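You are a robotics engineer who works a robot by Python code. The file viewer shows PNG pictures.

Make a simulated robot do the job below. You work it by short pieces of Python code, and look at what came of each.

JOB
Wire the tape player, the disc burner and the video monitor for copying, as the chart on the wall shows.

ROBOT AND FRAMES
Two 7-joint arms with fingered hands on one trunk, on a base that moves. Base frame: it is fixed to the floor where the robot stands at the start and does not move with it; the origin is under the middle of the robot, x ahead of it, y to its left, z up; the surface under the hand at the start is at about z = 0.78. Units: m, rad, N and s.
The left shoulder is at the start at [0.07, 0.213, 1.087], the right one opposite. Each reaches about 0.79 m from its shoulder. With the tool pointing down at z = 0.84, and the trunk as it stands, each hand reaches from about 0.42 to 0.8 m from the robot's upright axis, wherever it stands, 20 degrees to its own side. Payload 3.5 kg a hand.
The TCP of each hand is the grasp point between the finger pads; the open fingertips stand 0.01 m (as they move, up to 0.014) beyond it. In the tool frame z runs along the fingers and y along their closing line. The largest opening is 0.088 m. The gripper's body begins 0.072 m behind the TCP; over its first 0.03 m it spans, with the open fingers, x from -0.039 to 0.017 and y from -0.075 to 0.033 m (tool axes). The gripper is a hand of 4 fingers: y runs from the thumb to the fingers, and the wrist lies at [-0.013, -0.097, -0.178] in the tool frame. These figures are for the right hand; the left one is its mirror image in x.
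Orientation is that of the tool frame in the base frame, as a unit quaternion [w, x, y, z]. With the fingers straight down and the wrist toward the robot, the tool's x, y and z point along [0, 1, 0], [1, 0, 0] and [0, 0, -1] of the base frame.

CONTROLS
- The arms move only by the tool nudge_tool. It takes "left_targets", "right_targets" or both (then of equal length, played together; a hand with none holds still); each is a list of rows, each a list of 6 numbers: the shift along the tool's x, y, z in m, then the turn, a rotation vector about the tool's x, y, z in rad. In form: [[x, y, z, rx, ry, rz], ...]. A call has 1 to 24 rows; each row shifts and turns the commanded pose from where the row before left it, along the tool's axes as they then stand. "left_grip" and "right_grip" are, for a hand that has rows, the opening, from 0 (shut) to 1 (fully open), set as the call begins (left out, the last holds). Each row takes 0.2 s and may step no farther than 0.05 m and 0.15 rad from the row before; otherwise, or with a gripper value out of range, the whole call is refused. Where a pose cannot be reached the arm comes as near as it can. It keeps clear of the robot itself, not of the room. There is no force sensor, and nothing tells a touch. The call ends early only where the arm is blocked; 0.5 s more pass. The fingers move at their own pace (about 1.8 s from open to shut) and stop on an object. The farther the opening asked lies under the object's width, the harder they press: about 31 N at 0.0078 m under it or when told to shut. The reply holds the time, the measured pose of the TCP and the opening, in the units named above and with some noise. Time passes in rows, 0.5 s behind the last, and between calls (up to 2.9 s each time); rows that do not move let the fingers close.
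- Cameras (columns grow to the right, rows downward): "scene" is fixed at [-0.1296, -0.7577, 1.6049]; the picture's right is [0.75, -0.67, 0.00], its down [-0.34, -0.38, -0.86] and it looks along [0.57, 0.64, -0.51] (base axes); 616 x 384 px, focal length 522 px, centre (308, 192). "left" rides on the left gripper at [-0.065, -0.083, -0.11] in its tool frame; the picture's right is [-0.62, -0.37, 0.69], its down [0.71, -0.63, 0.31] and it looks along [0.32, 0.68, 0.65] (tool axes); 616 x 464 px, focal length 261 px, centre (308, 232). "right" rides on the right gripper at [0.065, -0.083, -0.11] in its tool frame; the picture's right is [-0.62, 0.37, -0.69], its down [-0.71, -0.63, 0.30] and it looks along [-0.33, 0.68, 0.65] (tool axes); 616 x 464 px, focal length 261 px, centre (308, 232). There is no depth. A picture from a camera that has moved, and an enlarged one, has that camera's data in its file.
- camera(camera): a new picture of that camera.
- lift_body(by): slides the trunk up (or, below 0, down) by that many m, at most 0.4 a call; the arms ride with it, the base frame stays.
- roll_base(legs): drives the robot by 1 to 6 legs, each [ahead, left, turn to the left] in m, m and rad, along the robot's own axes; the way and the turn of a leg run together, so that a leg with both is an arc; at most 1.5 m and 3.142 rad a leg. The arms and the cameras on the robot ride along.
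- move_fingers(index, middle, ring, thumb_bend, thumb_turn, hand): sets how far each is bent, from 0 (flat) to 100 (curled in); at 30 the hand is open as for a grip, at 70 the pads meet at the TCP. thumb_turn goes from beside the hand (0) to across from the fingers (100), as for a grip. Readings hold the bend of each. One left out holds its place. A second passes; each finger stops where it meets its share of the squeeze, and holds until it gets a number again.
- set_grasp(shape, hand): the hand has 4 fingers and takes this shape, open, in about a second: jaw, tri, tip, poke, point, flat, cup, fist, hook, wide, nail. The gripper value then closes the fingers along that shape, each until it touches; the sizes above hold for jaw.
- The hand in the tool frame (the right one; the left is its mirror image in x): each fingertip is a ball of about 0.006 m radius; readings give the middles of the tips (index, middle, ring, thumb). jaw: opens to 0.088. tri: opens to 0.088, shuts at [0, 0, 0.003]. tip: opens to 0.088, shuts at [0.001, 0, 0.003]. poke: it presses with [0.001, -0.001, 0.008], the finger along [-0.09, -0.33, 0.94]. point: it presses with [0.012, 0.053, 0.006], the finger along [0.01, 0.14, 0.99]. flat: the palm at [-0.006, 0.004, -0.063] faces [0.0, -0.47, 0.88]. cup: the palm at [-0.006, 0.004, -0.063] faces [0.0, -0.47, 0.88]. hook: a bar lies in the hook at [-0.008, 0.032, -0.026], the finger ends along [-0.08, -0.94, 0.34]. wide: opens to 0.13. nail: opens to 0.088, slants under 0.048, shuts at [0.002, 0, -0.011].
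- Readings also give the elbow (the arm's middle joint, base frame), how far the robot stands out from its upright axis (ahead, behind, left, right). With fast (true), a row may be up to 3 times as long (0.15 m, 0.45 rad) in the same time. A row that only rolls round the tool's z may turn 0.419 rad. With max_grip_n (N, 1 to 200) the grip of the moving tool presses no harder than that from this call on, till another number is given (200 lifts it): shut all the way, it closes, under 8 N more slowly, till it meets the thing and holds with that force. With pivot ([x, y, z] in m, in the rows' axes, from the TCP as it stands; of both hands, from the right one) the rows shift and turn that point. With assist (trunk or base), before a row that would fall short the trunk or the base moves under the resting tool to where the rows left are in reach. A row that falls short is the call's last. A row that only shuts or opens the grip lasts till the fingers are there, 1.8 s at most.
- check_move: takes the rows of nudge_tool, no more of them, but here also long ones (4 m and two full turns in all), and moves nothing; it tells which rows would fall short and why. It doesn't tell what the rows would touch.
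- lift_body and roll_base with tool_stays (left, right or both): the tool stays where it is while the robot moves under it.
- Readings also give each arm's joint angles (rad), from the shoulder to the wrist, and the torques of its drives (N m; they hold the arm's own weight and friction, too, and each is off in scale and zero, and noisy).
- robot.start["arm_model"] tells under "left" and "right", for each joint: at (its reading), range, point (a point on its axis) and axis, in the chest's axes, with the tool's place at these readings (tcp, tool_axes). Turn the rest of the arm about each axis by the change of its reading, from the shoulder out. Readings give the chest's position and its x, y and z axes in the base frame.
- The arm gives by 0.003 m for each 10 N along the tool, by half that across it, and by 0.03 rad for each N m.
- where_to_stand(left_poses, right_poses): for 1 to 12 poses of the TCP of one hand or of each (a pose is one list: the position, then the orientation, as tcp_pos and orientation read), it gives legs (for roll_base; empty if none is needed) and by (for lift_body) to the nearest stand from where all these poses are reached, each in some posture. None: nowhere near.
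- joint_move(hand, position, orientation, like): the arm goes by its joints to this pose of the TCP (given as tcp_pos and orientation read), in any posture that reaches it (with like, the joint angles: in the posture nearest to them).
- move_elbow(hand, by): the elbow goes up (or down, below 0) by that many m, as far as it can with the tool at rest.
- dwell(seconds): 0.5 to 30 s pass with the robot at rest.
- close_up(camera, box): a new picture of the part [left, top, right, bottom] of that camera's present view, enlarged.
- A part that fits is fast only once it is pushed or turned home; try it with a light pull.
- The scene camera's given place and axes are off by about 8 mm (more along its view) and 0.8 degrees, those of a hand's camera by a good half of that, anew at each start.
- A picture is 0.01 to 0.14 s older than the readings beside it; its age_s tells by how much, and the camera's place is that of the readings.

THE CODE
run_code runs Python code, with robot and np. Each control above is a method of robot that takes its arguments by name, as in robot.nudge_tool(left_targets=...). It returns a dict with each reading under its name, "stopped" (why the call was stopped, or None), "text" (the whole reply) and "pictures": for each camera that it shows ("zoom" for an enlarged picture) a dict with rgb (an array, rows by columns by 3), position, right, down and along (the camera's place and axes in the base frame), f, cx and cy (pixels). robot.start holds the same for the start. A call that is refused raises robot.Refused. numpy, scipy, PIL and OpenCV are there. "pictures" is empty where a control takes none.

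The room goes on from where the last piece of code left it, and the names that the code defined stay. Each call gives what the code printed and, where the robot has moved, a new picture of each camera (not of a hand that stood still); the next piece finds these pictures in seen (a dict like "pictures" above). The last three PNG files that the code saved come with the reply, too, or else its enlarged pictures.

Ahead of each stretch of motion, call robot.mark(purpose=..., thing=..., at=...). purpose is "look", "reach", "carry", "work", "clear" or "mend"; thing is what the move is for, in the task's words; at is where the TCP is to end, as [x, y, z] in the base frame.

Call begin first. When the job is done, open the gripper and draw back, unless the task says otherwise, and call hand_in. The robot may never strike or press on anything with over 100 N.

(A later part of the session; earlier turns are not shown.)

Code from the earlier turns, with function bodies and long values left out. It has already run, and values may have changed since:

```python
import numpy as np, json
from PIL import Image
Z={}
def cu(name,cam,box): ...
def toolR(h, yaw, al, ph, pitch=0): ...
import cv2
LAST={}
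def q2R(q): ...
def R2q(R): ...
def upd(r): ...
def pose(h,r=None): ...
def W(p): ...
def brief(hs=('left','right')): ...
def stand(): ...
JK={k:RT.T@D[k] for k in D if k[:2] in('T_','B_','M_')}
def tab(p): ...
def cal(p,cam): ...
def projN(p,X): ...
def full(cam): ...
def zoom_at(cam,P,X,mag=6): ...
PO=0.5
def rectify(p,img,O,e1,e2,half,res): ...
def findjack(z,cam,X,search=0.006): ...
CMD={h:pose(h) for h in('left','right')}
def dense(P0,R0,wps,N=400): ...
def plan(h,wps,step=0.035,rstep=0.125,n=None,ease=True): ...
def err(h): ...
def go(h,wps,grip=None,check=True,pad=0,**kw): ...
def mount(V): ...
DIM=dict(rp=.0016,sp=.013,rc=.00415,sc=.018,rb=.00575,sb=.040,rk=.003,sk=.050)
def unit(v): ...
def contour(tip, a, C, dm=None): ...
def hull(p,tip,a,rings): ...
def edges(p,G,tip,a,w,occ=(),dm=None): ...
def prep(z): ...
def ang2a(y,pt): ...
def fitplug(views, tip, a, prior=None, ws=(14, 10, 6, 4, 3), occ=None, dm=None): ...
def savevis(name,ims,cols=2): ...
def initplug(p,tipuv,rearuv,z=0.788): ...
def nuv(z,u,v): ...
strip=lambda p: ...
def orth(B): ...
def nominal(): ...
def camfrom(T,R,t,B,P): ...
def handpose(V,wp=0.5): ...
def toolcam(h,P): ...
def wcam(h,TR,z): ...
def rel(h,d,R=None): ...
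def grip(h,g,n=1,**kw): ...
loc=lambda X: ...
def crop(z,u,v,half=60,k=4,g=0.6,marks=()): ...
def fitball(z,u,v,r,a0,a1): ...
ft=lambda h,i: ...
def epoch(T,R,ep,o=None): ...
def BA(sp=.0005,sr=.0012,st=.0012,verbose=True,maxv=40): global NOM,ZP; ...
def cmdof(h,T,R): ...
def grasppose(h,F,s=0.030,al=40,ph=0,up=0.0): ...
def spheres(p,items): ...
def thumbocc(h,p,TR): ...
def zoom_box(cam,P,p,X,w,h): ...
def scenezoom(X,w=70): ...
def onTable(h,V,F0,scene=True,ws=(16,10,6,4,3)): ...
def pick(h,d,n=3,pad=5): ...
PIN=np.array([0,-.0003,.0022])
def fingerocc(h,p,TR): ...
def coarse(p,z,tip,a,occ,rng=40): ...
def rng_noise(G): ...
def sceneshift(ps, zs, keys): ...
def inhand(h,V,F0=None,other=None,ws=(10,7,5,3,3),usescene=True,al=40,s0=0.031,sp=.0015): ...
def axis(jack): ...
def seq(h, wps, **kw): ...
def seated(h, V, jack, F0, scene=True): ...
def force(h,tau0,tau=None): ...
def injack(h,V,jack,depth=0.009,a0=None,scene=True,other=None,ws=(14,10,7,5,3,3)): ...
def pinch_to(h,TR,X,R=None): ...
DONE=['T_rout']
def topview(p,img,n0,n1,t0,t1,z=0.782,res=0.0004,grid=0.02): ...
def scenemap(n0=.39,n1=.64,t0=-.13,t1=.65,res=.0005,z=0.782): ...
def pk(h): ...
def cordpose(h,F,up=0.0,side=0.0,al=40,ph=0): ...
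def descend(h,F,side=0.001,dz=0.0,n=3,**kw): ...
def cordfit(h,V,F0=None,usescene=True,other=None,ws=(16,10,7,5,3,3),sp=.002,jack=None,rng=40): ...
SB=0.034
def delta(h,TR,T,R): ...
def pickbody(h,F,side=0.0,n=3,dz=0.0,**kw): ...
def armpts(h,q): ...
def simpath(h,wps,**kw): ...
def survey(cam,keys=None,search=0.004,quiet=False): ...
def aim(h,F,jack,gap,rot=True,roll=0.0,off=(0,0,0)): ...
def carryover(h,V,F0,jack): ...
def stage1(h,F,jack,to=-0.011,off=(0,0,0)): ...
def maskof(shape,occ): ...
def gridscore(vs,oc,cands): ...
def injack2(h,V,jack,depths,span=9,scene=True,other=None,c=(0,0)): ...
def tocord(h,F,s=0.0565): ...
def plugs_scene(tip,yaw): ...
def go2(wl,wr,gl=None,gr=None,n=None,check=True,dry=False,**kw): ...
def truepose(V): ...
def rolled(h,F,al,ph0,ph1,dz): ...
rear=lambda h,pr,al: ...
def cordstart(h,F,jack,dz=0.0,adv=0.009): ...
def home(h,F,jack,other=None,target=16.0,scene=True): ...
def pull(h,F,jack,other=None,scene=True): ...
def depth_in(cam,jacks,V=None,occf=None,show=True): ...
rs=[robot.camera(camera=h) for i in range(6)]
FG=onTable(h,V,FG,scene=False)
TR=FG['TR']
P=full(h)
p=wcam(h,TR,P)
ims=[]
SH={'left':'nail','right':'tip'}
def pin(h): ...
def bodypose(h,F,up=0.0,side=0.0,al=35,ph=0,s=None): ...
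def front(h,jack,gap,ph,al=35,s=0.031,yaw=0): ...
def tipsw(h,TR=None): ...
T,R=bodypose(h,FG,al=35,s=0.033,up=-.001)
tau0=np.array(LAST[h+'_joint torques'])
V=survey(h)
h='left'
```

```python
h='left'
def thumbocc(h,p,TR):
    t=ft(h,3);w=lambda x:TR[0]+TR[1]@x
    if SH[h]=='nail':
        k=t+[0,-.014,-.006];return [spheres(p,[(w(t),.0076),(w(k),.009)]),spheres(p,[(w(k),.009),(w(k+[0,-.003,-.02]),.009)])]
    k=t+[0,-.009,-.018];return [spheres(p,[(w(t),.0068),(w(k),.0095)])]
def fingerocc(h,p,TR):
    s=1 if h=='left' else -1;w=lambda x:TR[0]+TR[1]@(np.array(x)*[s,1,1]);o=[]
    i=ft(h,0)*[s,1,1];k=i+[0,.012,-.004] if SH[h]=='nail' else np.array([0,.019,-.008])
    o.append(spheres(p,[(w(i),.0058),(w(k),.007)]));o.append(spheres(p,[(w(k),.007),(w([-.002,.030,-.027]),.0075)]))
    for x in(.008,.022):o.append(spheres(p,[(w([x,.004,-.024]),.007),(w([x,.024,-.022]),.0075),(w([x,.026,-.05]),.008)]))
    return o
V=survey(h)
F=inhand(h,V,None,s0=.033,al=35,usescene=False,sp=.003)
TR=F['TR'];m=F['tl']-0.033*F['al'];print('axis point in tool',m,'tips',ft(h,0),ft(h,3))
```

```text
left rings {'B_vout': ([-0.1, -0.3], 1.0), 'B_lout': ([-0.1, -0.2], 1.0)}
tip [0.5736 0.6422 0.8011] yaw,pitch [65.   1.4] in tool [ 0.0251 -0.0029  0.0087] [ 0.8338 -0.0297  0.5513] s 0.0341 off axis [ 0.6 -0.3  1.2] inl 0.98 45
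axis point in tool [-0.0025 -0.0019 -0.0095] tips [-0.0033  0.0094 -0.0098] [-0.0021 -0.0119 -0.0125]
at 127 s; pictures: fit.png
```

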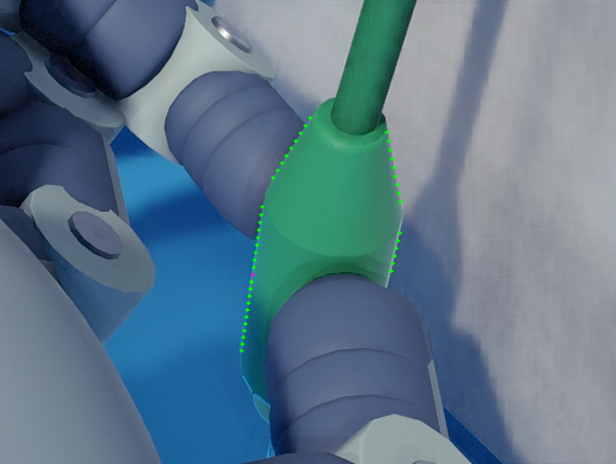

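```python
h='left'
for ph in(24,28,32):
    T,R=front(h,'B_vout',0.012,ph,al=35,s=.034);print(ph,T)
    wps=[cmdof(h,[0.548,0.598,0.825],toolR(h,52,35,6)),cmdof(h,[0.545,0.562,0.868],toolR(h,24,35,ph*.7)),cmdof(h,T,R)]
    res=simpath(h,wps,step=.02);print(len(res),{k:np.round(v,3) for k,v in res[-1][0].items()})
```

```text
24 [0.5871 0.5444 0.886 ]
max t {'elb': np.float64(0.508), 'j5': np.float64(0.572), 'wr': np.float64(0.58), 'j7': np.float64(0.586), 'cam': np.float64(0.599), 'tcp': np.float64(0.614)} min cam z 0.856 err 0.0 q end [ 2.05  0.49  0.02  0.98 -0.4  -0.76 -2.21]
every row is in reach
11 {'elb': array([0.249, 0.469, 1.18 ]), 'j5': array([0.429, 0.568, 1.091]), 'wr': array([0.496, 0.571, 1.064]), 'j7': array([0.521, 0.555, 1.018]), 'cam': array([0.471, 0.599, 0.967]), 'tcp': array([0.587, 0.544, 0.885])}
28 [0.5871 0.5449 0.8862]
max t {'elb': np.float64(0.507), 'j5': np.float64(0.572), 'wr': np.float64(0.58), 'j7': np.float64(0.586), 'cam': np.float64(0.594), 'tcp': np.float64(0.614)} min cam z 0.856 err 0.0 q end [ 2.08  0.45 -0.03  1.04 -0.36 -0.69 -2.24]
every row is in reach
12 {'elb': array([0.252, 0.459, 1.192]), 'j5': array([0.431, 0.555, 1.097]), 'wr': array([0.496, 0.559, 1.066]), 'j7': array([0.521, 0.547, 1.018]), 'cam': array([0.471, 0.594, 0.971]), 'tcp': array([0.587, 0.545, 0.885])}
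32 [0.5871 0.5454 0.8865]
max t {'elb': np.float64(0.507), 'j5': np.float64(0.572), 'wr': np.float64(0.58), 'j7': np.float64(0.586), 'cam': np.float64(0.588), 'tcp': np.float64(0.614)} min cam z 0.856 err 0.0 q end [ 2.11  0.4  -0.07  1.09 -0.32 -0.63 -2.26]
every row is in reach
12 {'elb': array([0.255, 0.448, 1.201]), 'j5': array([0.433, 0.541, 1.102]), 'wr': array([0.496, 0.547, 1.067]), 'j7': array([0.521, 0.538, 1.018]), 'cam': array([0.471, 0.588, 0.974]), 'tcp': array([0.587, 0.545, 0.885])}
at 127 s; pictures: scene
```

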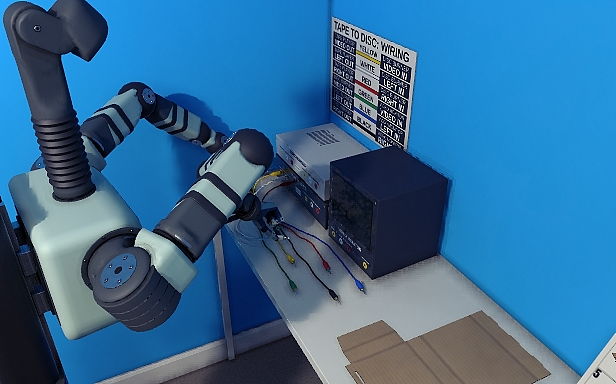

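```python
h='left';ph=28
T,R=front(h,'B_vout',0.012,ph,al=35,s=.034)
wps=[cmdof(h,[0.548,0.598,0.825],toolR(h,52,35,6)),cmdof(h,[0.545,0.562,0.868],toolR(h,24,35,ph*.7)),cmdof(h,T,R)]
go(h,wps,step=.02,max_grip_n=8)
print(pose(h)[0],ft(h,0),ft(h,3),LAST['left_finger_gap'])
V=survey(h);tau0=np.array(LAST[h+'_joint torques']);VR=survey('right',quiet=True)
F=inhand(h,V,F,al=35,usescene=False,sp=.003);print('jack-tip',np.round((JK['B_vout']-F['tip'])*1000,1))
cu('a',h,[250,215,390,320]);cu('b','right',[370,0,480,83]);Z['c']=scenezoom(JK['B_vout']-[.012,0,0],90)
savevis('g',[(255*(Z[k]['rgb']/255.)**.55).astype('u1') for k in'abc'],3)
```

```text
12 rows; off mm [-0.3 -1.8  2.2] mrad [-1.8 -3.8  4.6] stopped None | []
[0.5864 0.5431 0.8871] [-0.0029  0.009  -0.0111] [-0.0021 -0.0119 -0.0125] 0.0086
left rings {'B_lin': ([-1.1, 0.2], 0.81), 'B_rin': ([-1.1, 0.2], 1.0), 'T_vin': ([-1.0, 0.4], 1.0), 'T_lin': ([-1.0, 0.4], 1.0), 'T_rin': ([-0.8, 0.4], 1.0)}
tip [0.6079 0.5529 0.9153] yaw,pitch [14.3 34.1] in tool [ 0.0294 -0.0211 -0.0055] [ 0.8887 -0.4396  0.1306] s 0.0378 off axis [ 0.7 -3.7  0.4] inl 0.64 28
jack-tip [ 17.4 -12.  -21.5]
at 133 s; pictures: scene, left, fit.png, g.png
```

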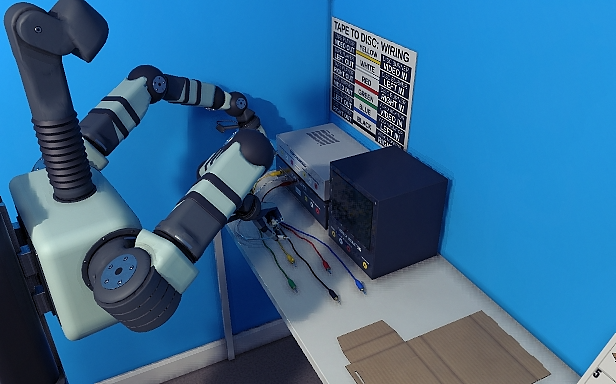

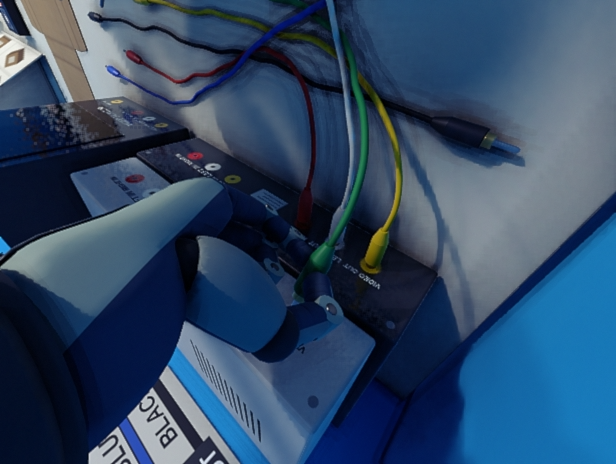

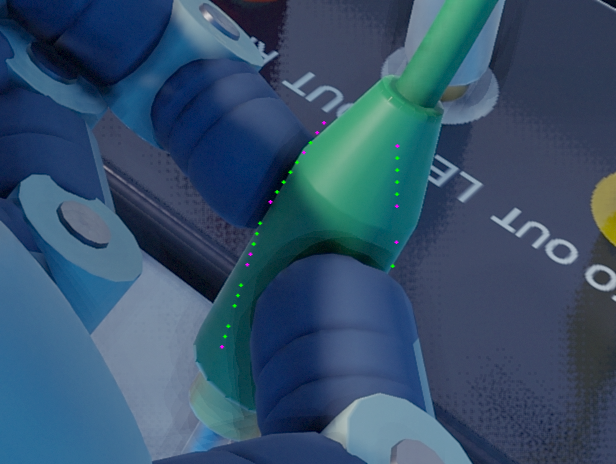

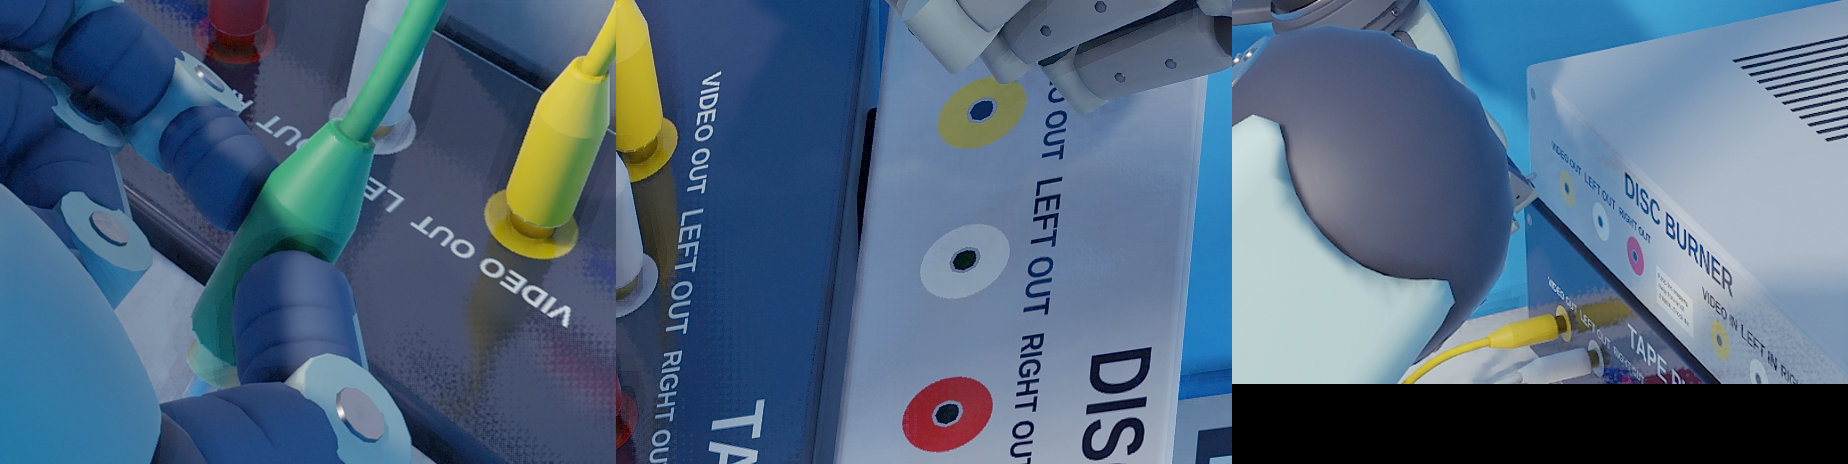

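```python
def inhand2(h,V,al=35,s0=.034,piv=np.arange(-12,40,3.),other=None,usescene=True,sp=.002,ws=(6,4,3,3),ya=(-8,-4,0,4,8)):
    TR=truepose(V);sg=1 if h=='left' else -1;ml=0.5*(ft(h,0)+ft(h,3));m=TR[0]+TR[1]@ml
    A=lambda al,y:TR[1]@np.array([sg*np.cos(np.radians(al))*np.cos(np.radians(y)),np.sin(np.radians(y)),np.sin(np.radians(al))*np.cos(np.radians(y))])
    a=A(al,0);tip=m+s0*a
    P=full(h);z=zoom_box(h,P,wcam(h,TR,P),tip-0.032*a,116,87);p=wcam(h,TR,z);vs=[(p,z)];oc=[thumbocc(h,p,TR)]
    c=[]
    for pv in piv:
        for y in ya:
            aa=A(al-pv,y);u=np.cross(aa,TR[1][:,1])
            for s in(s0-.003,s0-.0015,s0,s0+.0015,s0+.003):
                for o in(-.003,-.002,-.001,0,.001,.002,.003):c.append((m+s*aa+o*u,aa))
    tip,a=c[int(gridscore(vs,oc,c).argmax())]
    def prior(t,a):d=m-t;return (d-(d@a)*a)/sp
    F=fitplug(vs,tip,a,ws=ws,occ=oc,prior=prior);tip,a=F['tip'],F['a']
    if usescene:
        zs=scenezoom(tip-0.005*a,90);ps=sceneshift(cal(zs,'scene'),zs,[k for k in JK if k not in DONE]);vs.append((ps,zs));oc.append(fingerocc(h,ps,TR)+thumbocc(h,ps,TR)*(h=='right'))
    if other is not None:
        o=other['cam'];TO=truepose(other);Po=full(o);zo=zoom_box(o,Po,wcam(o,TO,Po),tip-0.01*a,103,78);po=wcam(o,TO,zo);vs.append((po,zo));oc.append(fingerocc(h,po,TR))
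    if len(vs)>1:F=fitplug(vs,tip,a,ws=(8,5,3,3),occ=oc,prior=prior)
    F['TR']=TR;F['tl']=TR[1].T@(F['tip']-TR[0]);F['al']=TR[1].T@F['a'];F['vs']=vs;F['oc']=oc
    print('tip',F['tip'],'yaw,pitch',np.round(np.degrees([np.arctan2(F['a'][1],F['a'][0]),np.arcsin(F['a'][2])]),1),'in tool',F['tl'],F['al'],'alpha',round(np.degrees(np.arctan2(F['al'][2],abs(F['al'][0]))),1),'s',round((F['tip']-m)@F['a'],4),'off axis',np.round(prior(F['tip'],F['a'])*sp*1000,1),'inl',round(F['inl'],2),F['n'])
    ims=[F['vis'][0]]
    for (pp,zz),vi in zip(vs[1:],F['vis'][1:]):
        u,v=projN(pp,F['tip']-0.008*F['a']);X,_,_,_=contour(F['tip'],F['a'],pp['position']);ims.append(crop(zz,u,v,58,4,marks=[(*q,.15) for q in projN(pp,X)[::2]]+[(*projN(pp,JK[k]),.6) for k in JK]))
    savevis('fit',ims,3);return F
F=inhand2('left',V,usescene=False)
print(np.round((JK['B_vout']-F['tip'])*1000,1))
zs=scenezoom(F['tip'],40);ps=cal(zs,'scene');X=contour(F['tip'],F['a'],ps['position'])[0];u,v=projN(ps,F['tip'])
Image.fromarray(crop(zs,u,v,150,3,marks=[(*q,.15) for q in projN(ps,X)[::3]]+[(*projN(ps,JK['B_vout']),1)])).save('g.png')
```

```text
tip [0.6051 0.5372 0.8993] yaw,pitch [-14.3   6.8] in tool [ 0.0231  0.0003 -0.0015] [0.9146 0.1651 0.3692] alpha 22.0 s 0.0275 off axis [-0.4 -2.4 -1.5] inl 0.78 46
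[20.1  3.7 -5.5]
at 133 s; pictures: fit.png, g.png
```

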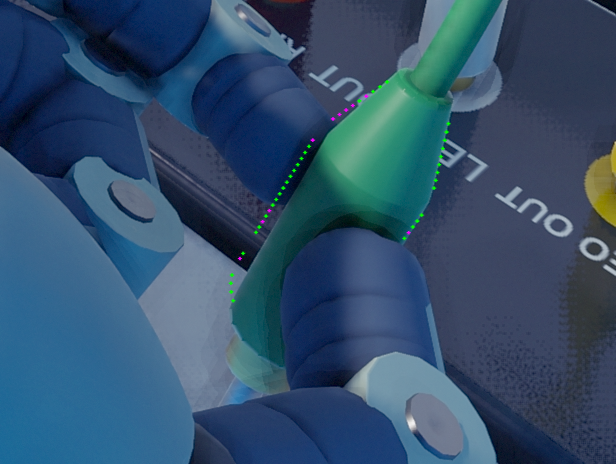

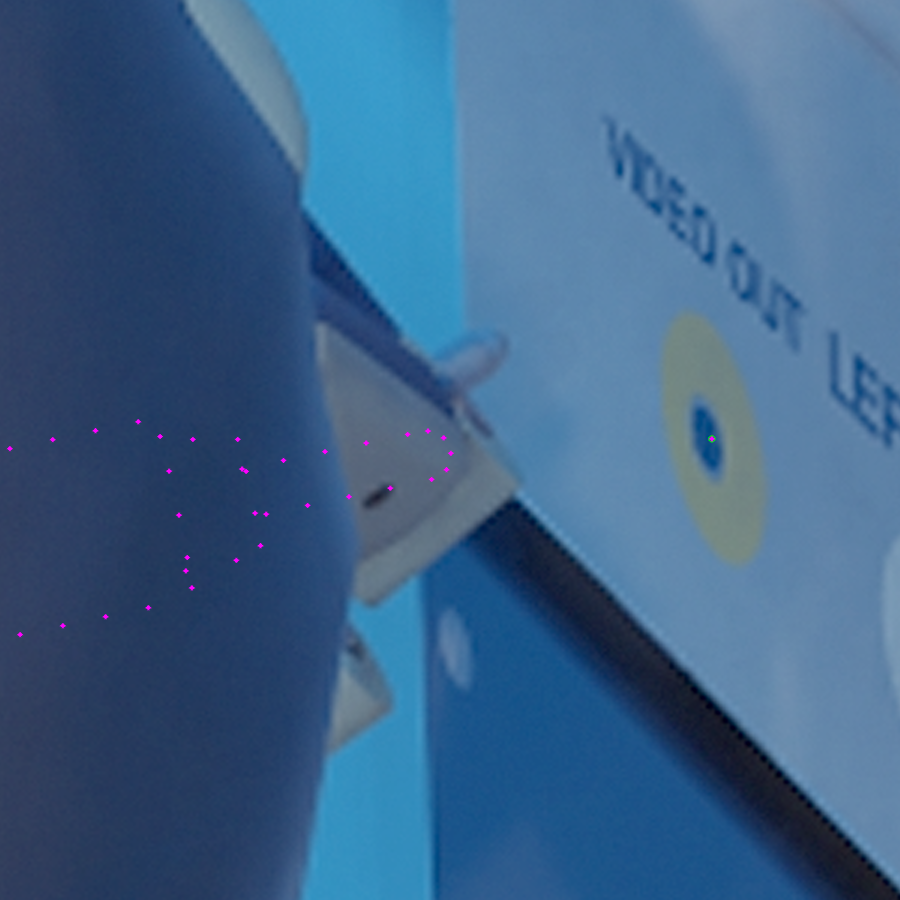

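```python
print(DIM,PO)
z=F['vs'][0][1];I=z['rgb'].astype('f4')
g=(I[...,1]-I[...,2])/(I[...,1]+I[...,2]+6)
Image.fromarray(np.hstack([(255*(I/255)**.5).astype('u1'),np.repeat(np.clip(128+g*300,0,255).astype('u1')[...,None],3,2)])).save('g.png')
```

```text
{'rp': 0.0016, 'sp': 0.0136, 'rc': 0.00415, 'sc': 0.0186, 'rb': 0.006, 'sb': 0.0406, 'rk': 0.003, 'sk': 0.0506} 0.5
at 133 s; pictures: g.png
```

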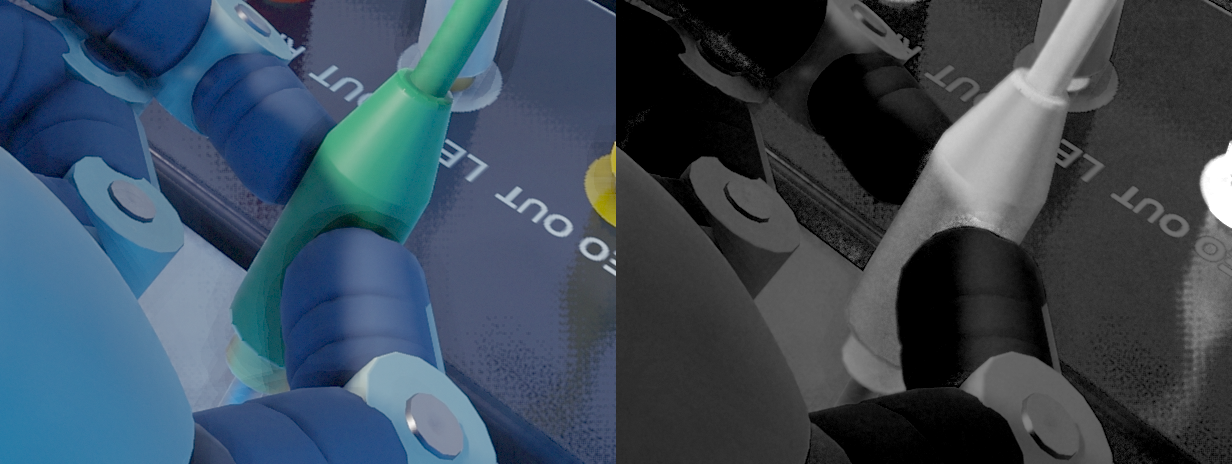

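```python
def prep(z):
    I=cv2.GaussianBlur(z['rgb'].astype('f4'),(0,0),1.0);R_,G_,B_=I[...,0],I[...,1],I[...,2]
    return np.stack([255*(I.mean(2)/255)**.7*1.3,110*(G_-B_)/(G_+B_+10),90*(R_-G_)/(R_+G_+10)],-1).astype('f4')
F=inhand2('left',V,usescene=False)
# pin tip from the scene picture
u0,v0=u-150,v-150
tp=np.array([u0+489/3,v0+352/3])+ (projN(ps,JK['B_vout'])-np.array([u0+708/3,v0+438/3]))
print('pred',projN(ps,F['tip']-.0016*F['a']),'seen',tp, 'px/mm',ps['f']/1000/((F['tip']-ps['position'])@ps['along']))
TR=F['TR'];m=TR[0]+TR[1]@(0.5*(ft('left',0)+ft('left',3)))
def prior(t,a):d=m-t;return np.r_[(d-(d@a)*a)/.002,(projN(ps,t-.0016*a)-tp)/1.0]
G=fitplug(F['vs'],F['tip'],F['a'],ws=(8,6,4,3,3),occ=F['oc'],prior=prior)
G['TR']=TR;G['tl']=TR[1].T@(G['tip']-TR[0]);G['al']=TR[1].T@G['a']
print(G['tip'],np.round(np.degrees([np.arctan2(G['a'][1],G['a'][0]),np.arcsin(G['a'][2])]),1),G['al'],'s',(G['tip']-m)@G['a'],np.round(prior(G['tip'],G['a']),1),G['inl'])
savevis('fit',[F['vis'][0],G['vis'][0]])
```

```text
tip [0.6076 0.5372 0.8994] yaw,pitch [-13.2   9.4] in tool [ 0.0252  0.0003 -0.0002] [0.9307 0.1256 0.3434] alpha 20.3 s 0.03 off axis [-0.6 -2.4  0.1] inl 0.64 45
pred [316.389  195.0271] seen [326.8729 163.355 ] px/mm 5.085452291046211
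[0.6106 0.5396 0.9049] [-6.  26.5] [ 0.9811 -0.1231  0.1491] s 0.03360712315548613 [-1.2 -0.6  2.3 -1.4  0.7] 0.8444444444444444
at 133 s; pictures: fit.png
```

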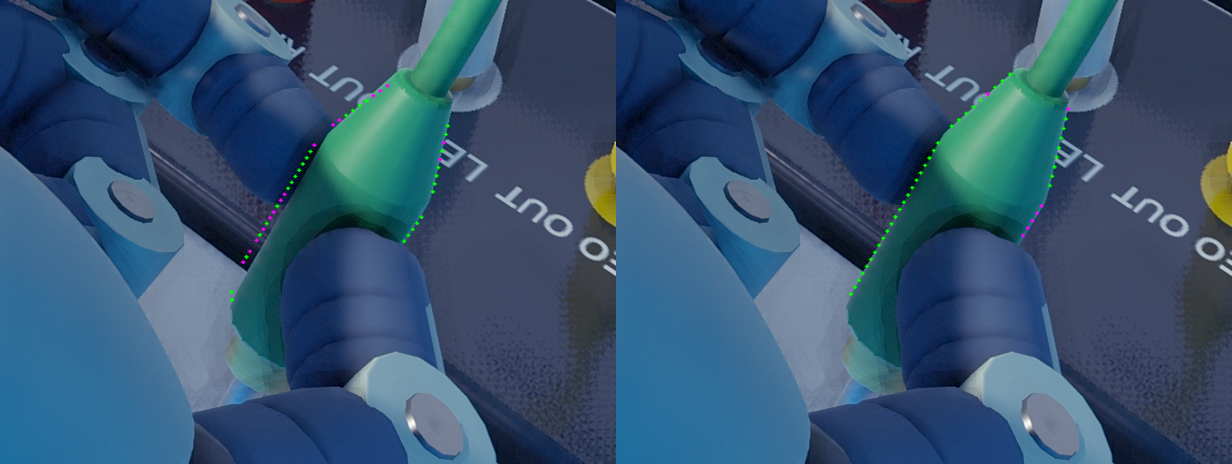

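```python
def contour(tip,a,C,dm=None):
    d=dm or DIM;out=[]
    v=C-tip;e1=v-(v@a)*a;L=np.linalg.norm(e1);e1=e1/L;e2=np.cross(a,e1)
    def side(s0,s1,r0,r1,n,part):
        k=(r0-r1)/(s1-s0)
        for s in np.linspace(s0,s1,n):
            r=r0+(r1-r0)*(s-s0)/(s1-s0);ax=(C-(tip-s*a))@a
            c=np.clip((r+k*ax)/L,-.99,.99)
            for sg in(1,-1):
                m=c*e1+sg*np.sqrt(1-c*c)*e2;out.append((tip-s*a+r*m,-a-k*m,m,part))
    def rim(s,r,n,part,sgn=1):
        for t in np.linspace(-1.25,1.25,n):
            m=sgn*(np.cos(t)*e1)+np.sin(t)*e2;out.append((tip-s*a+r*m,np.cross(a,m),a*sgn,part))
    side(d['rp'],d['sp'],d['rp'],d['rp'],14,0)
    c0=tip-d['rp']*a;w=unit(C-c0);f=unit(a-(a@w)*w);g=np.cross(w,f)
    for t in np.linspace(-1.3,1.3,12):
        m=np.cos(t)*f+np.sin(t)*g;out.append((c0+d['rp']*m,np.cross(w,m),m,0))
    side(d['sp']+.0005,d['sc'],d['rc'],d['rc'],5,1);rim(d['sp'],d['rc'],12,1,1 if v@a<d['sp']*-1 else -1)
    side(d['sc']+.001,d['sb']-.001,d['rb'],d['rb'],22,2);rim(d['sc'],d['rb'],16,2,1 if v@a<d['sc']*-1 else -1)
    side(d['sb']+.001,d['sk']-.001,d['rb']-(d['rb']-d['rk'])*.1,d['rk']+(d['rb']-d['rk'])*.1,9,3)
    return [np.array(x) for x in zip(*out)]
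def thumbocc(h,p,TR):
    t=ft(h,3);w=lambda x:TR[0]+TR[1]@x;s=1 if h=='left' else -1
    if SH[h]=='nail':
        t=t+[.0012*s,0,0];k=t+[0.0005*s,-.016,-.003];return [spheres(p,[(w(t),.0069),(w(k),.0072)]),spheres(p,[(w(k),.0072),(w(k+[0,-.005,-.02]),.0078)])]
    k=t+[0,-.009,-.018];return [spheres(p,[(w(t),.0068),(w(k),.0095)])]
p,z=F['vs'][0];oc=[thumbocc('left',p,TR)]
def prior(t,a):d=m-t;return np.r_[(d-(d@a)*a)/.003,(projN(ps,t-.0016*a)-tp)/1.0]
G=fitplug(F['vs'],G['tip'],G['a'],ws=(8,6,4,3,3),occ=oc,prior=prior)
G['TR']=TR;G['tl']=TR[1].T@(G['tip']-TR[0]);G['al']=TR[1].T@G['a']
print(G['tip'],np.round(np.degrees([np.arctan2(G['a'][1],G['a'][0]),np.arcsin(G['a'][2])]),1),G['al'],'s',(G['tip']-m)@G['a'],np.round(prior(G['tip'],G['a']),1),G['inl'])
I=G['vis'][0].copy()
for o in oc[0]:cv2.polylines(I,[o.astype('i4')],True,(255,255,0),1)
for q in projN(p,contour(G['tip'],G['a'],p['position'])[0]):cv2.circle(I,(int(q[0]),int(q[1])),0,(255,0,0),-1)
a=G['a'];e1=unit(np.cross(a,[0,0,1]));e2=np.cross(a,e1)
for t in np.linspace(0,6.28,24):q=projN(p,G['tip']-.0506*a+.003*(np.cos(t)*e1+np.sin(t)*e2));cv2.circle(I,(int(q[0]),int(q[1])),0,(255,0,0),-1)
Image.fromarray(I).resize((1232,928),Image.BICUBIC).save('fit.png')
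```

```text
[0.6106 0.5397 0.9047] [-5.8 26.1] [ 0.9802 -0.1218  0.156 ] s 0.033575871306599454 [-0.8 -0.4  1.6 -1.4  1.5] 0.8360655737704918
at 133 s; pictures: fit.png
```

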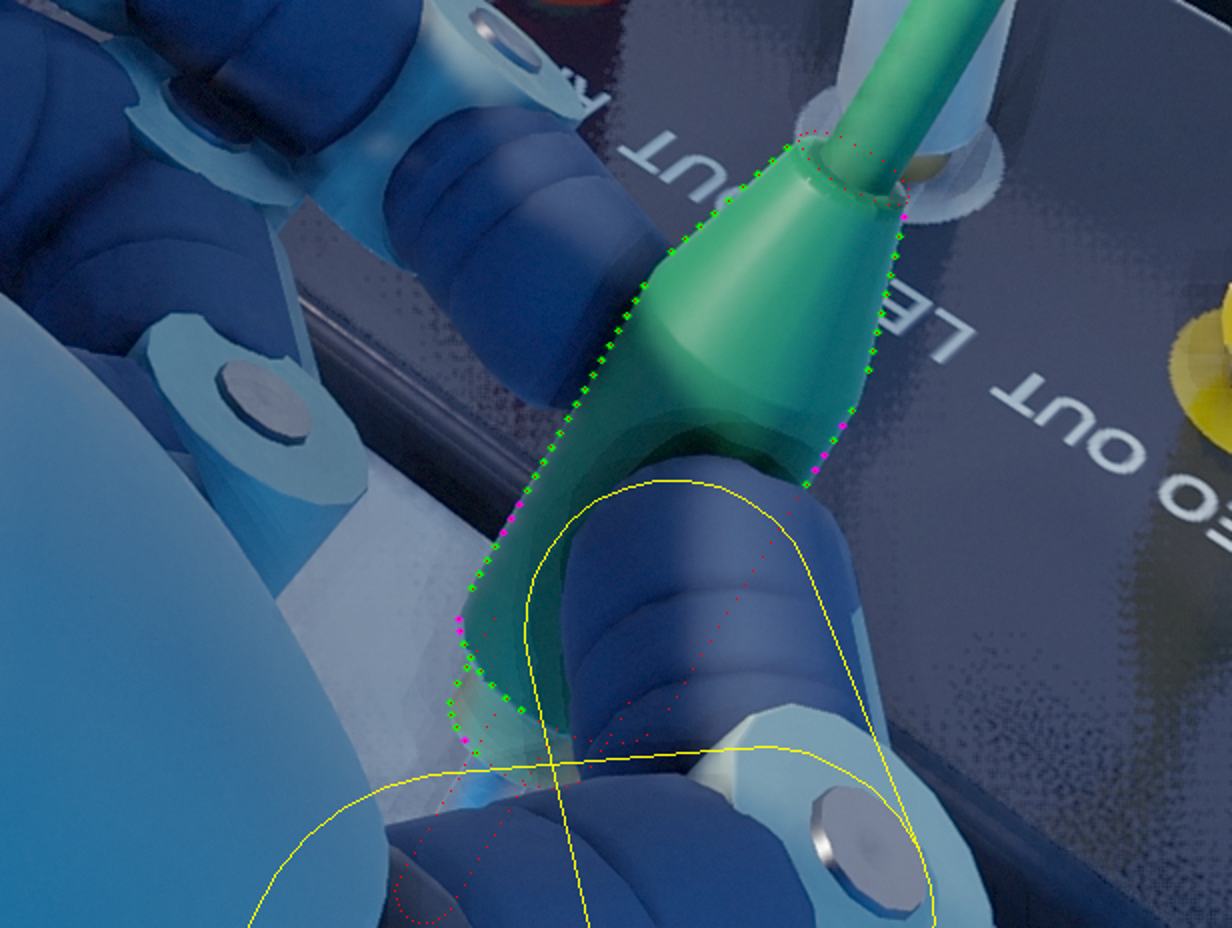

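```python
def thumbocc(h,p,TR):
    t=ft(h,3);w=lambda x:TR[0]+TR[1]@x;s=1 if h=='left' else -1
    if SH[h]=='nail':
        t=t+[-.0003*s,.0002,.0005];k=t+[0,-.017,-.003];return [spheres(p,[(w(t),.0069),(w(k),.0072)]),spheres(p,[(w(k),.0072),(w(k+[0,-.007,-.02]),.0078)])]
    k=t+[0,-.009,-.018];return [spheres(p,[(w(t),.0068),(w(k),.0095)])]
h='left';jack='B_vout';F=G
def aimc(h,F,jack,gap,off=(0,0,0)):
    # centre of the pin's round end on the jack's axis, 'gap' before touching depth
    c=F['tip']-.0016*F['a'];return rel(h,JK[jack]-(gap+.0016)*axis(jack)-c+np.array(off))
w=aimc(h,F,jack,0.002);print(w[0]-CMD[h][0])
robot.mark(purpose='work',thing="green cable's left plug into the disc burner's VIDEO OUT",at=[float(x) for x in W(w[0]+[.015,0,.012])])
go(h,[w],n=3)
V=survey(h)
def refit(h,V,F0,tp=None,ps=None,sp=.002,ws=(10,6,4,3,3),extra=None):
    TR=truepose(V);m=TR[0]+TR[1]@(0.5*(ft(h,0)+ft(h,3)));a=TR[1]@F0['al'];tip=TR[0]+TR[1]@F0['tl']
    P=full(h);z=zoom_box(h,P,wcam(h,TR,P),tip-0.032*a,116,87);p=wcam(h,TR,z);vs=[(p,z)];oc=[thumbocc(h,p,TR)]
    def prior(t,a):
        d=m-t;r=(d-(d@a)*a)/sp
        if tp is not None:r=np.r_[r,(projN(ps,t-.0016*a)-tp)/1.0]
        return r if extra is None else np.r_[r,extra(t,a)]
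    G=fitplug(vs,tip,a,ws=ws,occ=oc,prior=prior);G['TR']=TR;G['tl']=TR[1].T@(G['tip']-TR[0]);G['al']=TR[1].T@G['a'];G['vs']=vs;G['oc']=oc
    print('tip',G['tip'],'yaw,pitch',np.round(np.degrees([np.arctan2(G['a'][1],G['a'][0]),np.arcsin(G['a'][2])]),1),'s',round((G['tip']-m)@G['a'],4),'res',np.round(prior(G['tip'],G['a']),1),'inl',round(G['inl'],2))
    return G
F1=refit(h,V,F)
zs=scenezoom(JK[jack]-[.004,0,0],40);ps=sceneshift(cal(zs,'scene'),zs,['B_lout','B_rout']);X=contour(F1['tip'],F1['a'],ps['position'])[0];u,v=projN(ps,JK[jack])
savevis('fit',[F1['vis'][0],crop(zs,u,v,77,4,marks=[(*q,.15) for q in projN(ps,X)[::3]]+[(*projN(ps,JK[jack]),1)])])
```

```text
[ 0.0125  0.001  -0.0102]
3 rows; off mm [-0.6 -0.6  2.1] mrad [-3.8 -2.1  4.3] stopped None | []
left rings {'B_lin': ([-1.5, -0.4], 0.99), 'B_rin': ([-1.6, -0.5], 1.0), 'T_vin': ([-1.4, -0.6], 1.0), 'T_lin': ([-1.5, -0.6], 1.0), 'T_rin': ([-1.6, -0.7], 1.0)}
tip [0.6224 0.5423 0.8949] yaw,pitch [-5.6 25.9] s 0.0333 res [-1.  -0.3  2. ] inl 0.83
scene shift px [0.4 0.3] 2
at 133 s; pictures: scene, left, fit.png
```

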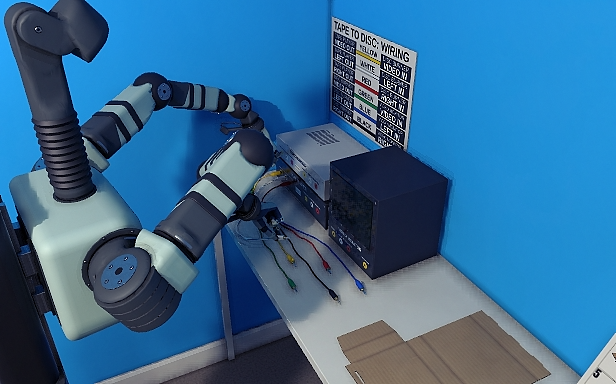

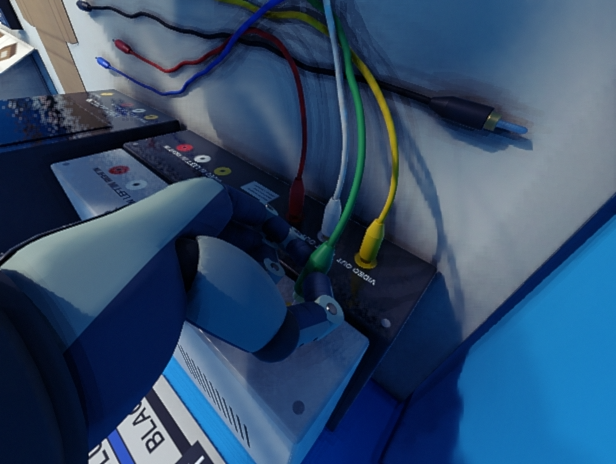

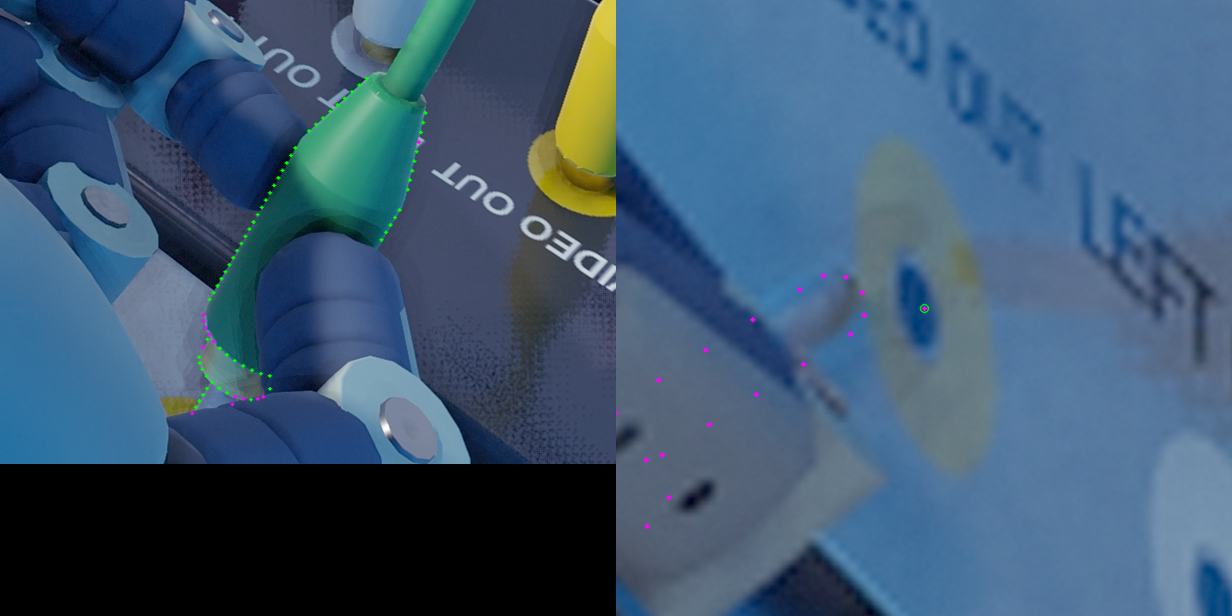

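```python
F=F1;ax=axis(jack);tau0=np.array(LAST[h+'_joint torques'])
c=F['tip']-.0016*F['a'];e=JK[jack]-c;lat=e-(e@ax)*ax;g=e@ax;print(lat,g)
seq(h,[rel(h,lat*k+ax*d) for k,d in((1,.001),(1,.0025),(1,g),(1,g+.0015))]);print('force',force(h,tau0)[0])
V=survey(h)
F1=refit(h,V,F);c=F1['tip']-.0016*F1['a'];print('centre-jack',np.round((c-JK[jack])*1000,1))
def sceneview(F1,jack,keys):
    zs=scenezoom(JK[jack]-[.004,0,0],40);ps=sceneshift(cal(zs,'scene'),zs,keys);X=contour(F1['tip'],F1['a'],ps['position'])[0];u,v=projN(ps,JK[jack])
    savevis('fit',[F1['vis'][0],crop(zs,u,v,58,4,marks=[(*q,.15) for q in projN(ps,X)[::3]]+[(*projN(ps,JK[jack]),1)])])
sceneview(F1,jack,['B_lout','B_rout'])
```

```text
[ 0.     -0.0016 -0.0004] 0.004246199064427434
4 rows; off mm [-1.7  1.2  2.9] mrad [-2.4 -2.5  6.8] stopped None tau [16.14, -3.02, 1.27, -5.25, -0.43, 0.28, -0.01] tips [-0.0025  0.0086 -0.0105] [-0.0026 -0.0121 -0.0114]
force [ 0.3431 -0.0354  0.5699]
left rings {'B_lin': ([1.8, 0.8], 1.0), 'B_rin': ([2.0, 0.8], 0.98), 'T_vin': ([2.1, 1.6], 1.0), 'T_lin': ([2.3, 1.5], 1.0), 'T_rin': ([2.5, 1.5], 0.99)}
tip [0.6268 0.5405 0.8948] yaw,pitch [-6.4 27.2] s 0.0324 res [-1.  -0.4  1.9] inl 0.84
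centre-jack [ 0.2 -0.2  0.3]
scene shift px [0.3 0.3] 2
at 135 s; pictures: scene, left, fit.png
```

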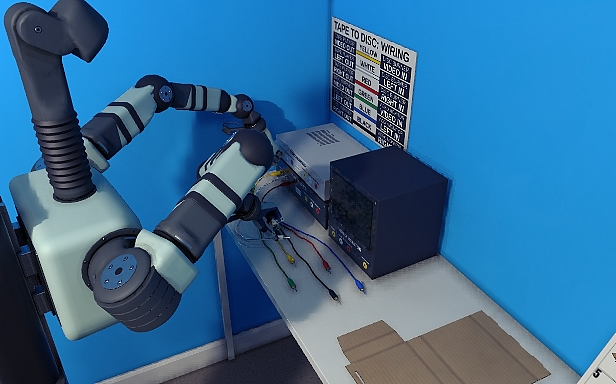

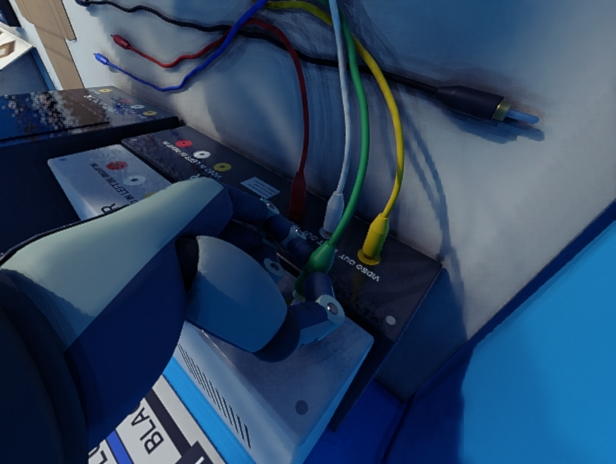

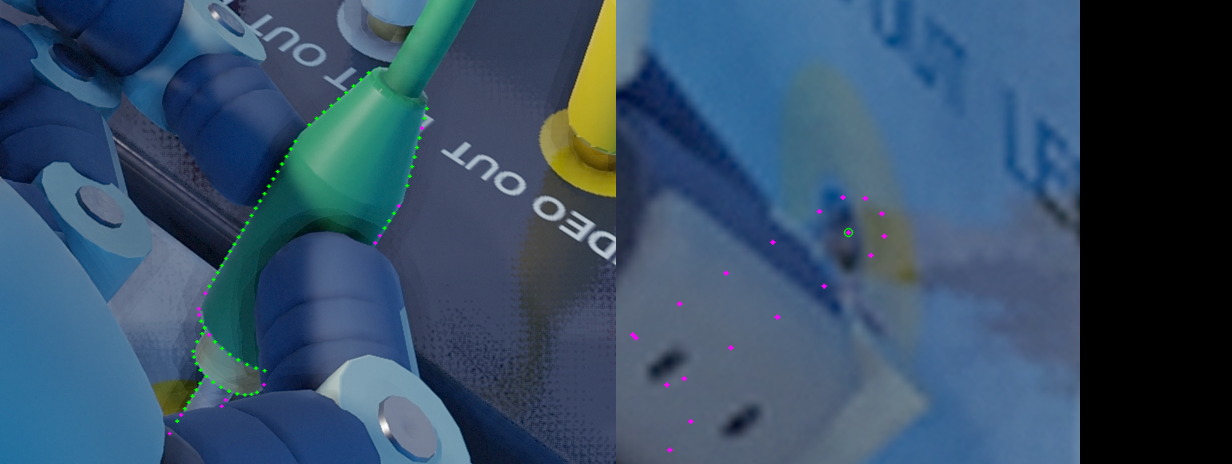

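```python
F=F1
def level(h,F,jack,s,depths,fr):
    ax=axis(jack);X0=F['tip']-s*F['a'];ws=[]
    for d,k in zip(depths,fr):
        a=unit((1-k)*F['a']+k*ax);ws.append(rel(h,JK[jack]+(d-.0016)*ax-(s-.0016)*a-X0))
    return ws
ws=level(h,F,jack,.0324,[.0024,.0027,.003,.0034,.004],[.15,.4,.65,.88,1.0])
for w in ws:print(np.round((w[0]-CMD[h][0])*1000,1))
seq(h,ws);print('force',force(h,tau0)[0],LAST['left_finger_gap'])
V=survey(h)
F1=injack2(h,V,jack,[2,3,4,5],span=7.5,c=(0,5),scene=False)
cu('a',h,[250,215,390,320]);Z['c']=scenezoom(JK['B_vout']-[.008,0,0],60)
savevis('g',[(255*(Z[k]['rgb']/255.)**.55).astype('u1') for k in'ac'],3)
```

```text
[-0.3 -0.2  1.6]
[-1.3 -1.   5.1]
[-1.9 -1.8  8.7]
[-1.9 -2.6 12.1]
[-1.3 -2.9 13.8]
5 rows; off mm [-0.4  1.1  1.3] mrad [-2.4 -2.5  6.8] stopped None tau [15.77, -3.43, 1.03, -5.58, -0.37, 0.25, 0.03] tips [-0.0025  0.0079 -0.0101] [-0.0024 -0.0116 -0.0107]
force [0.1015 0.1514 0.6969] 0.0062
left rings {'B_lin': ([-0.4, -0.3], 1.0), 'B_rin': ([-0.5, -0.4], 1.0), 'T_vin': ([-0.2, -0.2], 1.0), 'T_lin': ([-0.2, -0.3], 1.0), 'T_rin': ([-0.2, -0.3], 0.99)}
depth mm 1.7 yaw,pitch [-1.8  0.4] hand [0.6033 0.5422 0.8897] pinch s 31.5 pinch off axis [-0.1 -2.   3.5] true-cmd [-0.3  0.7  1.6] inl 0.96 52
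at 137 s; pictures: scene, left, fit.png, g.png
```

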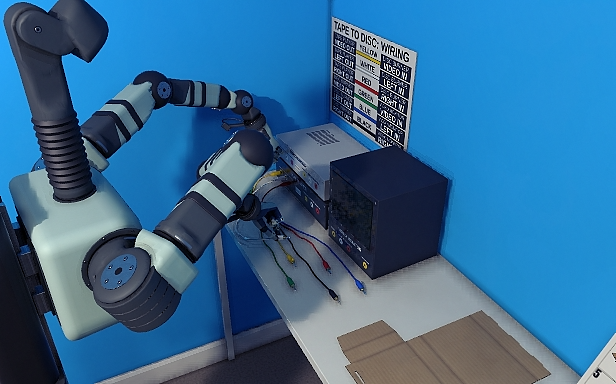

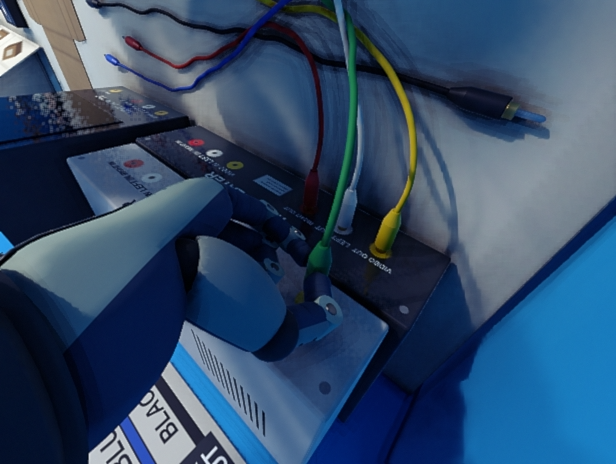

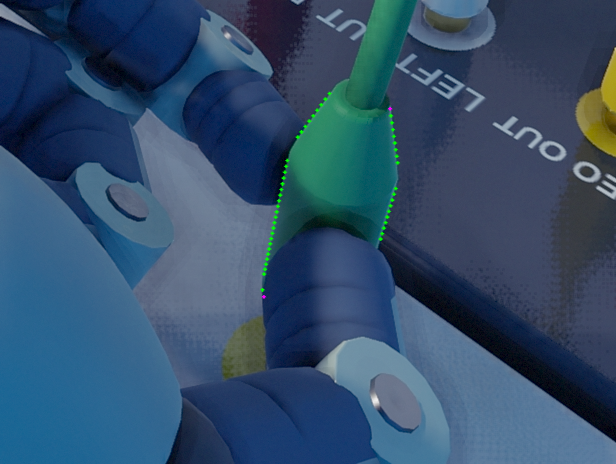

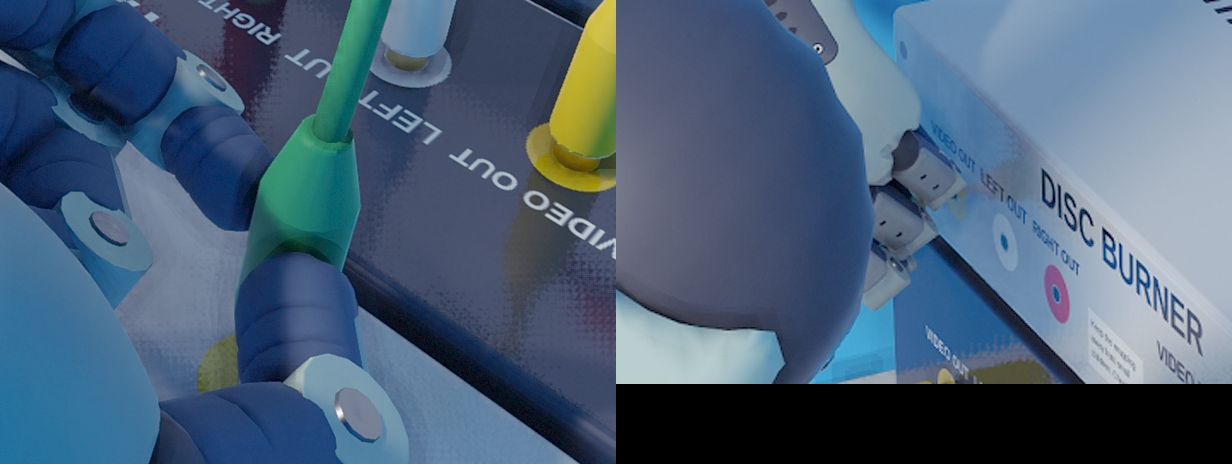

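```python
F=F1
seq(h,[rel(h,ax*d+np.array([0,-.0005,-.0007])*k) for d,k in((.0012,.4),(.003,.8),(.005,1),(.0068,1))]);print('force',force(h,tau0)[0],LAST['left_finger_gap'])
V=survey(h)
F1=injack2(h,V,jack,[2,3,4,5,6,7,8],span=7.5,c=(0,3),scene=False)
cu('a',h,[250,215,390,320]);Z['c']=scenezoom(JK['B_vout']-[.008,0,0],60)
savevis('g',[(255*(Z[k]['rgb']/255.)**.55).astype('u1') for k in'ac'],3)
```

```text
4 rows; off mm [-0.4 -0.7  1.3] mrad [-2.4 -2.5  6.8] stopped None tau [15.5, -2.74, 1.05, -5.54, -0.23, 0.12, 0.06] tips [-0.0033  0.0042 -0.0106] [-0.0024 -0.0074 -0.0126]
force [-0.8453  0.5107  0.8135] 0.0016
left rings {'B_lin': ([-1.1, -0.0], 1.0), 'B_rin': ([-1.3, -0.1], 1.0), 'T_vin': ([-0.8, -0.0], 1.0), 'T_lin': ([-1.0, -0.0], 1.0), 'T_rin': ([-1.1, -0.0], 1.0)}
depth mm -0.6 yaw,pitch [6.9 9.4] hand [0.6108 0.5408 0.8894] pinch s 22.0 pinch off axis [-1.2  0.4  7. ] true-cmd [ 0.4 -0.2  1.9] inl 0.55 40
at 139 s; pictures: scene, right, left, fit.png, g.png
```

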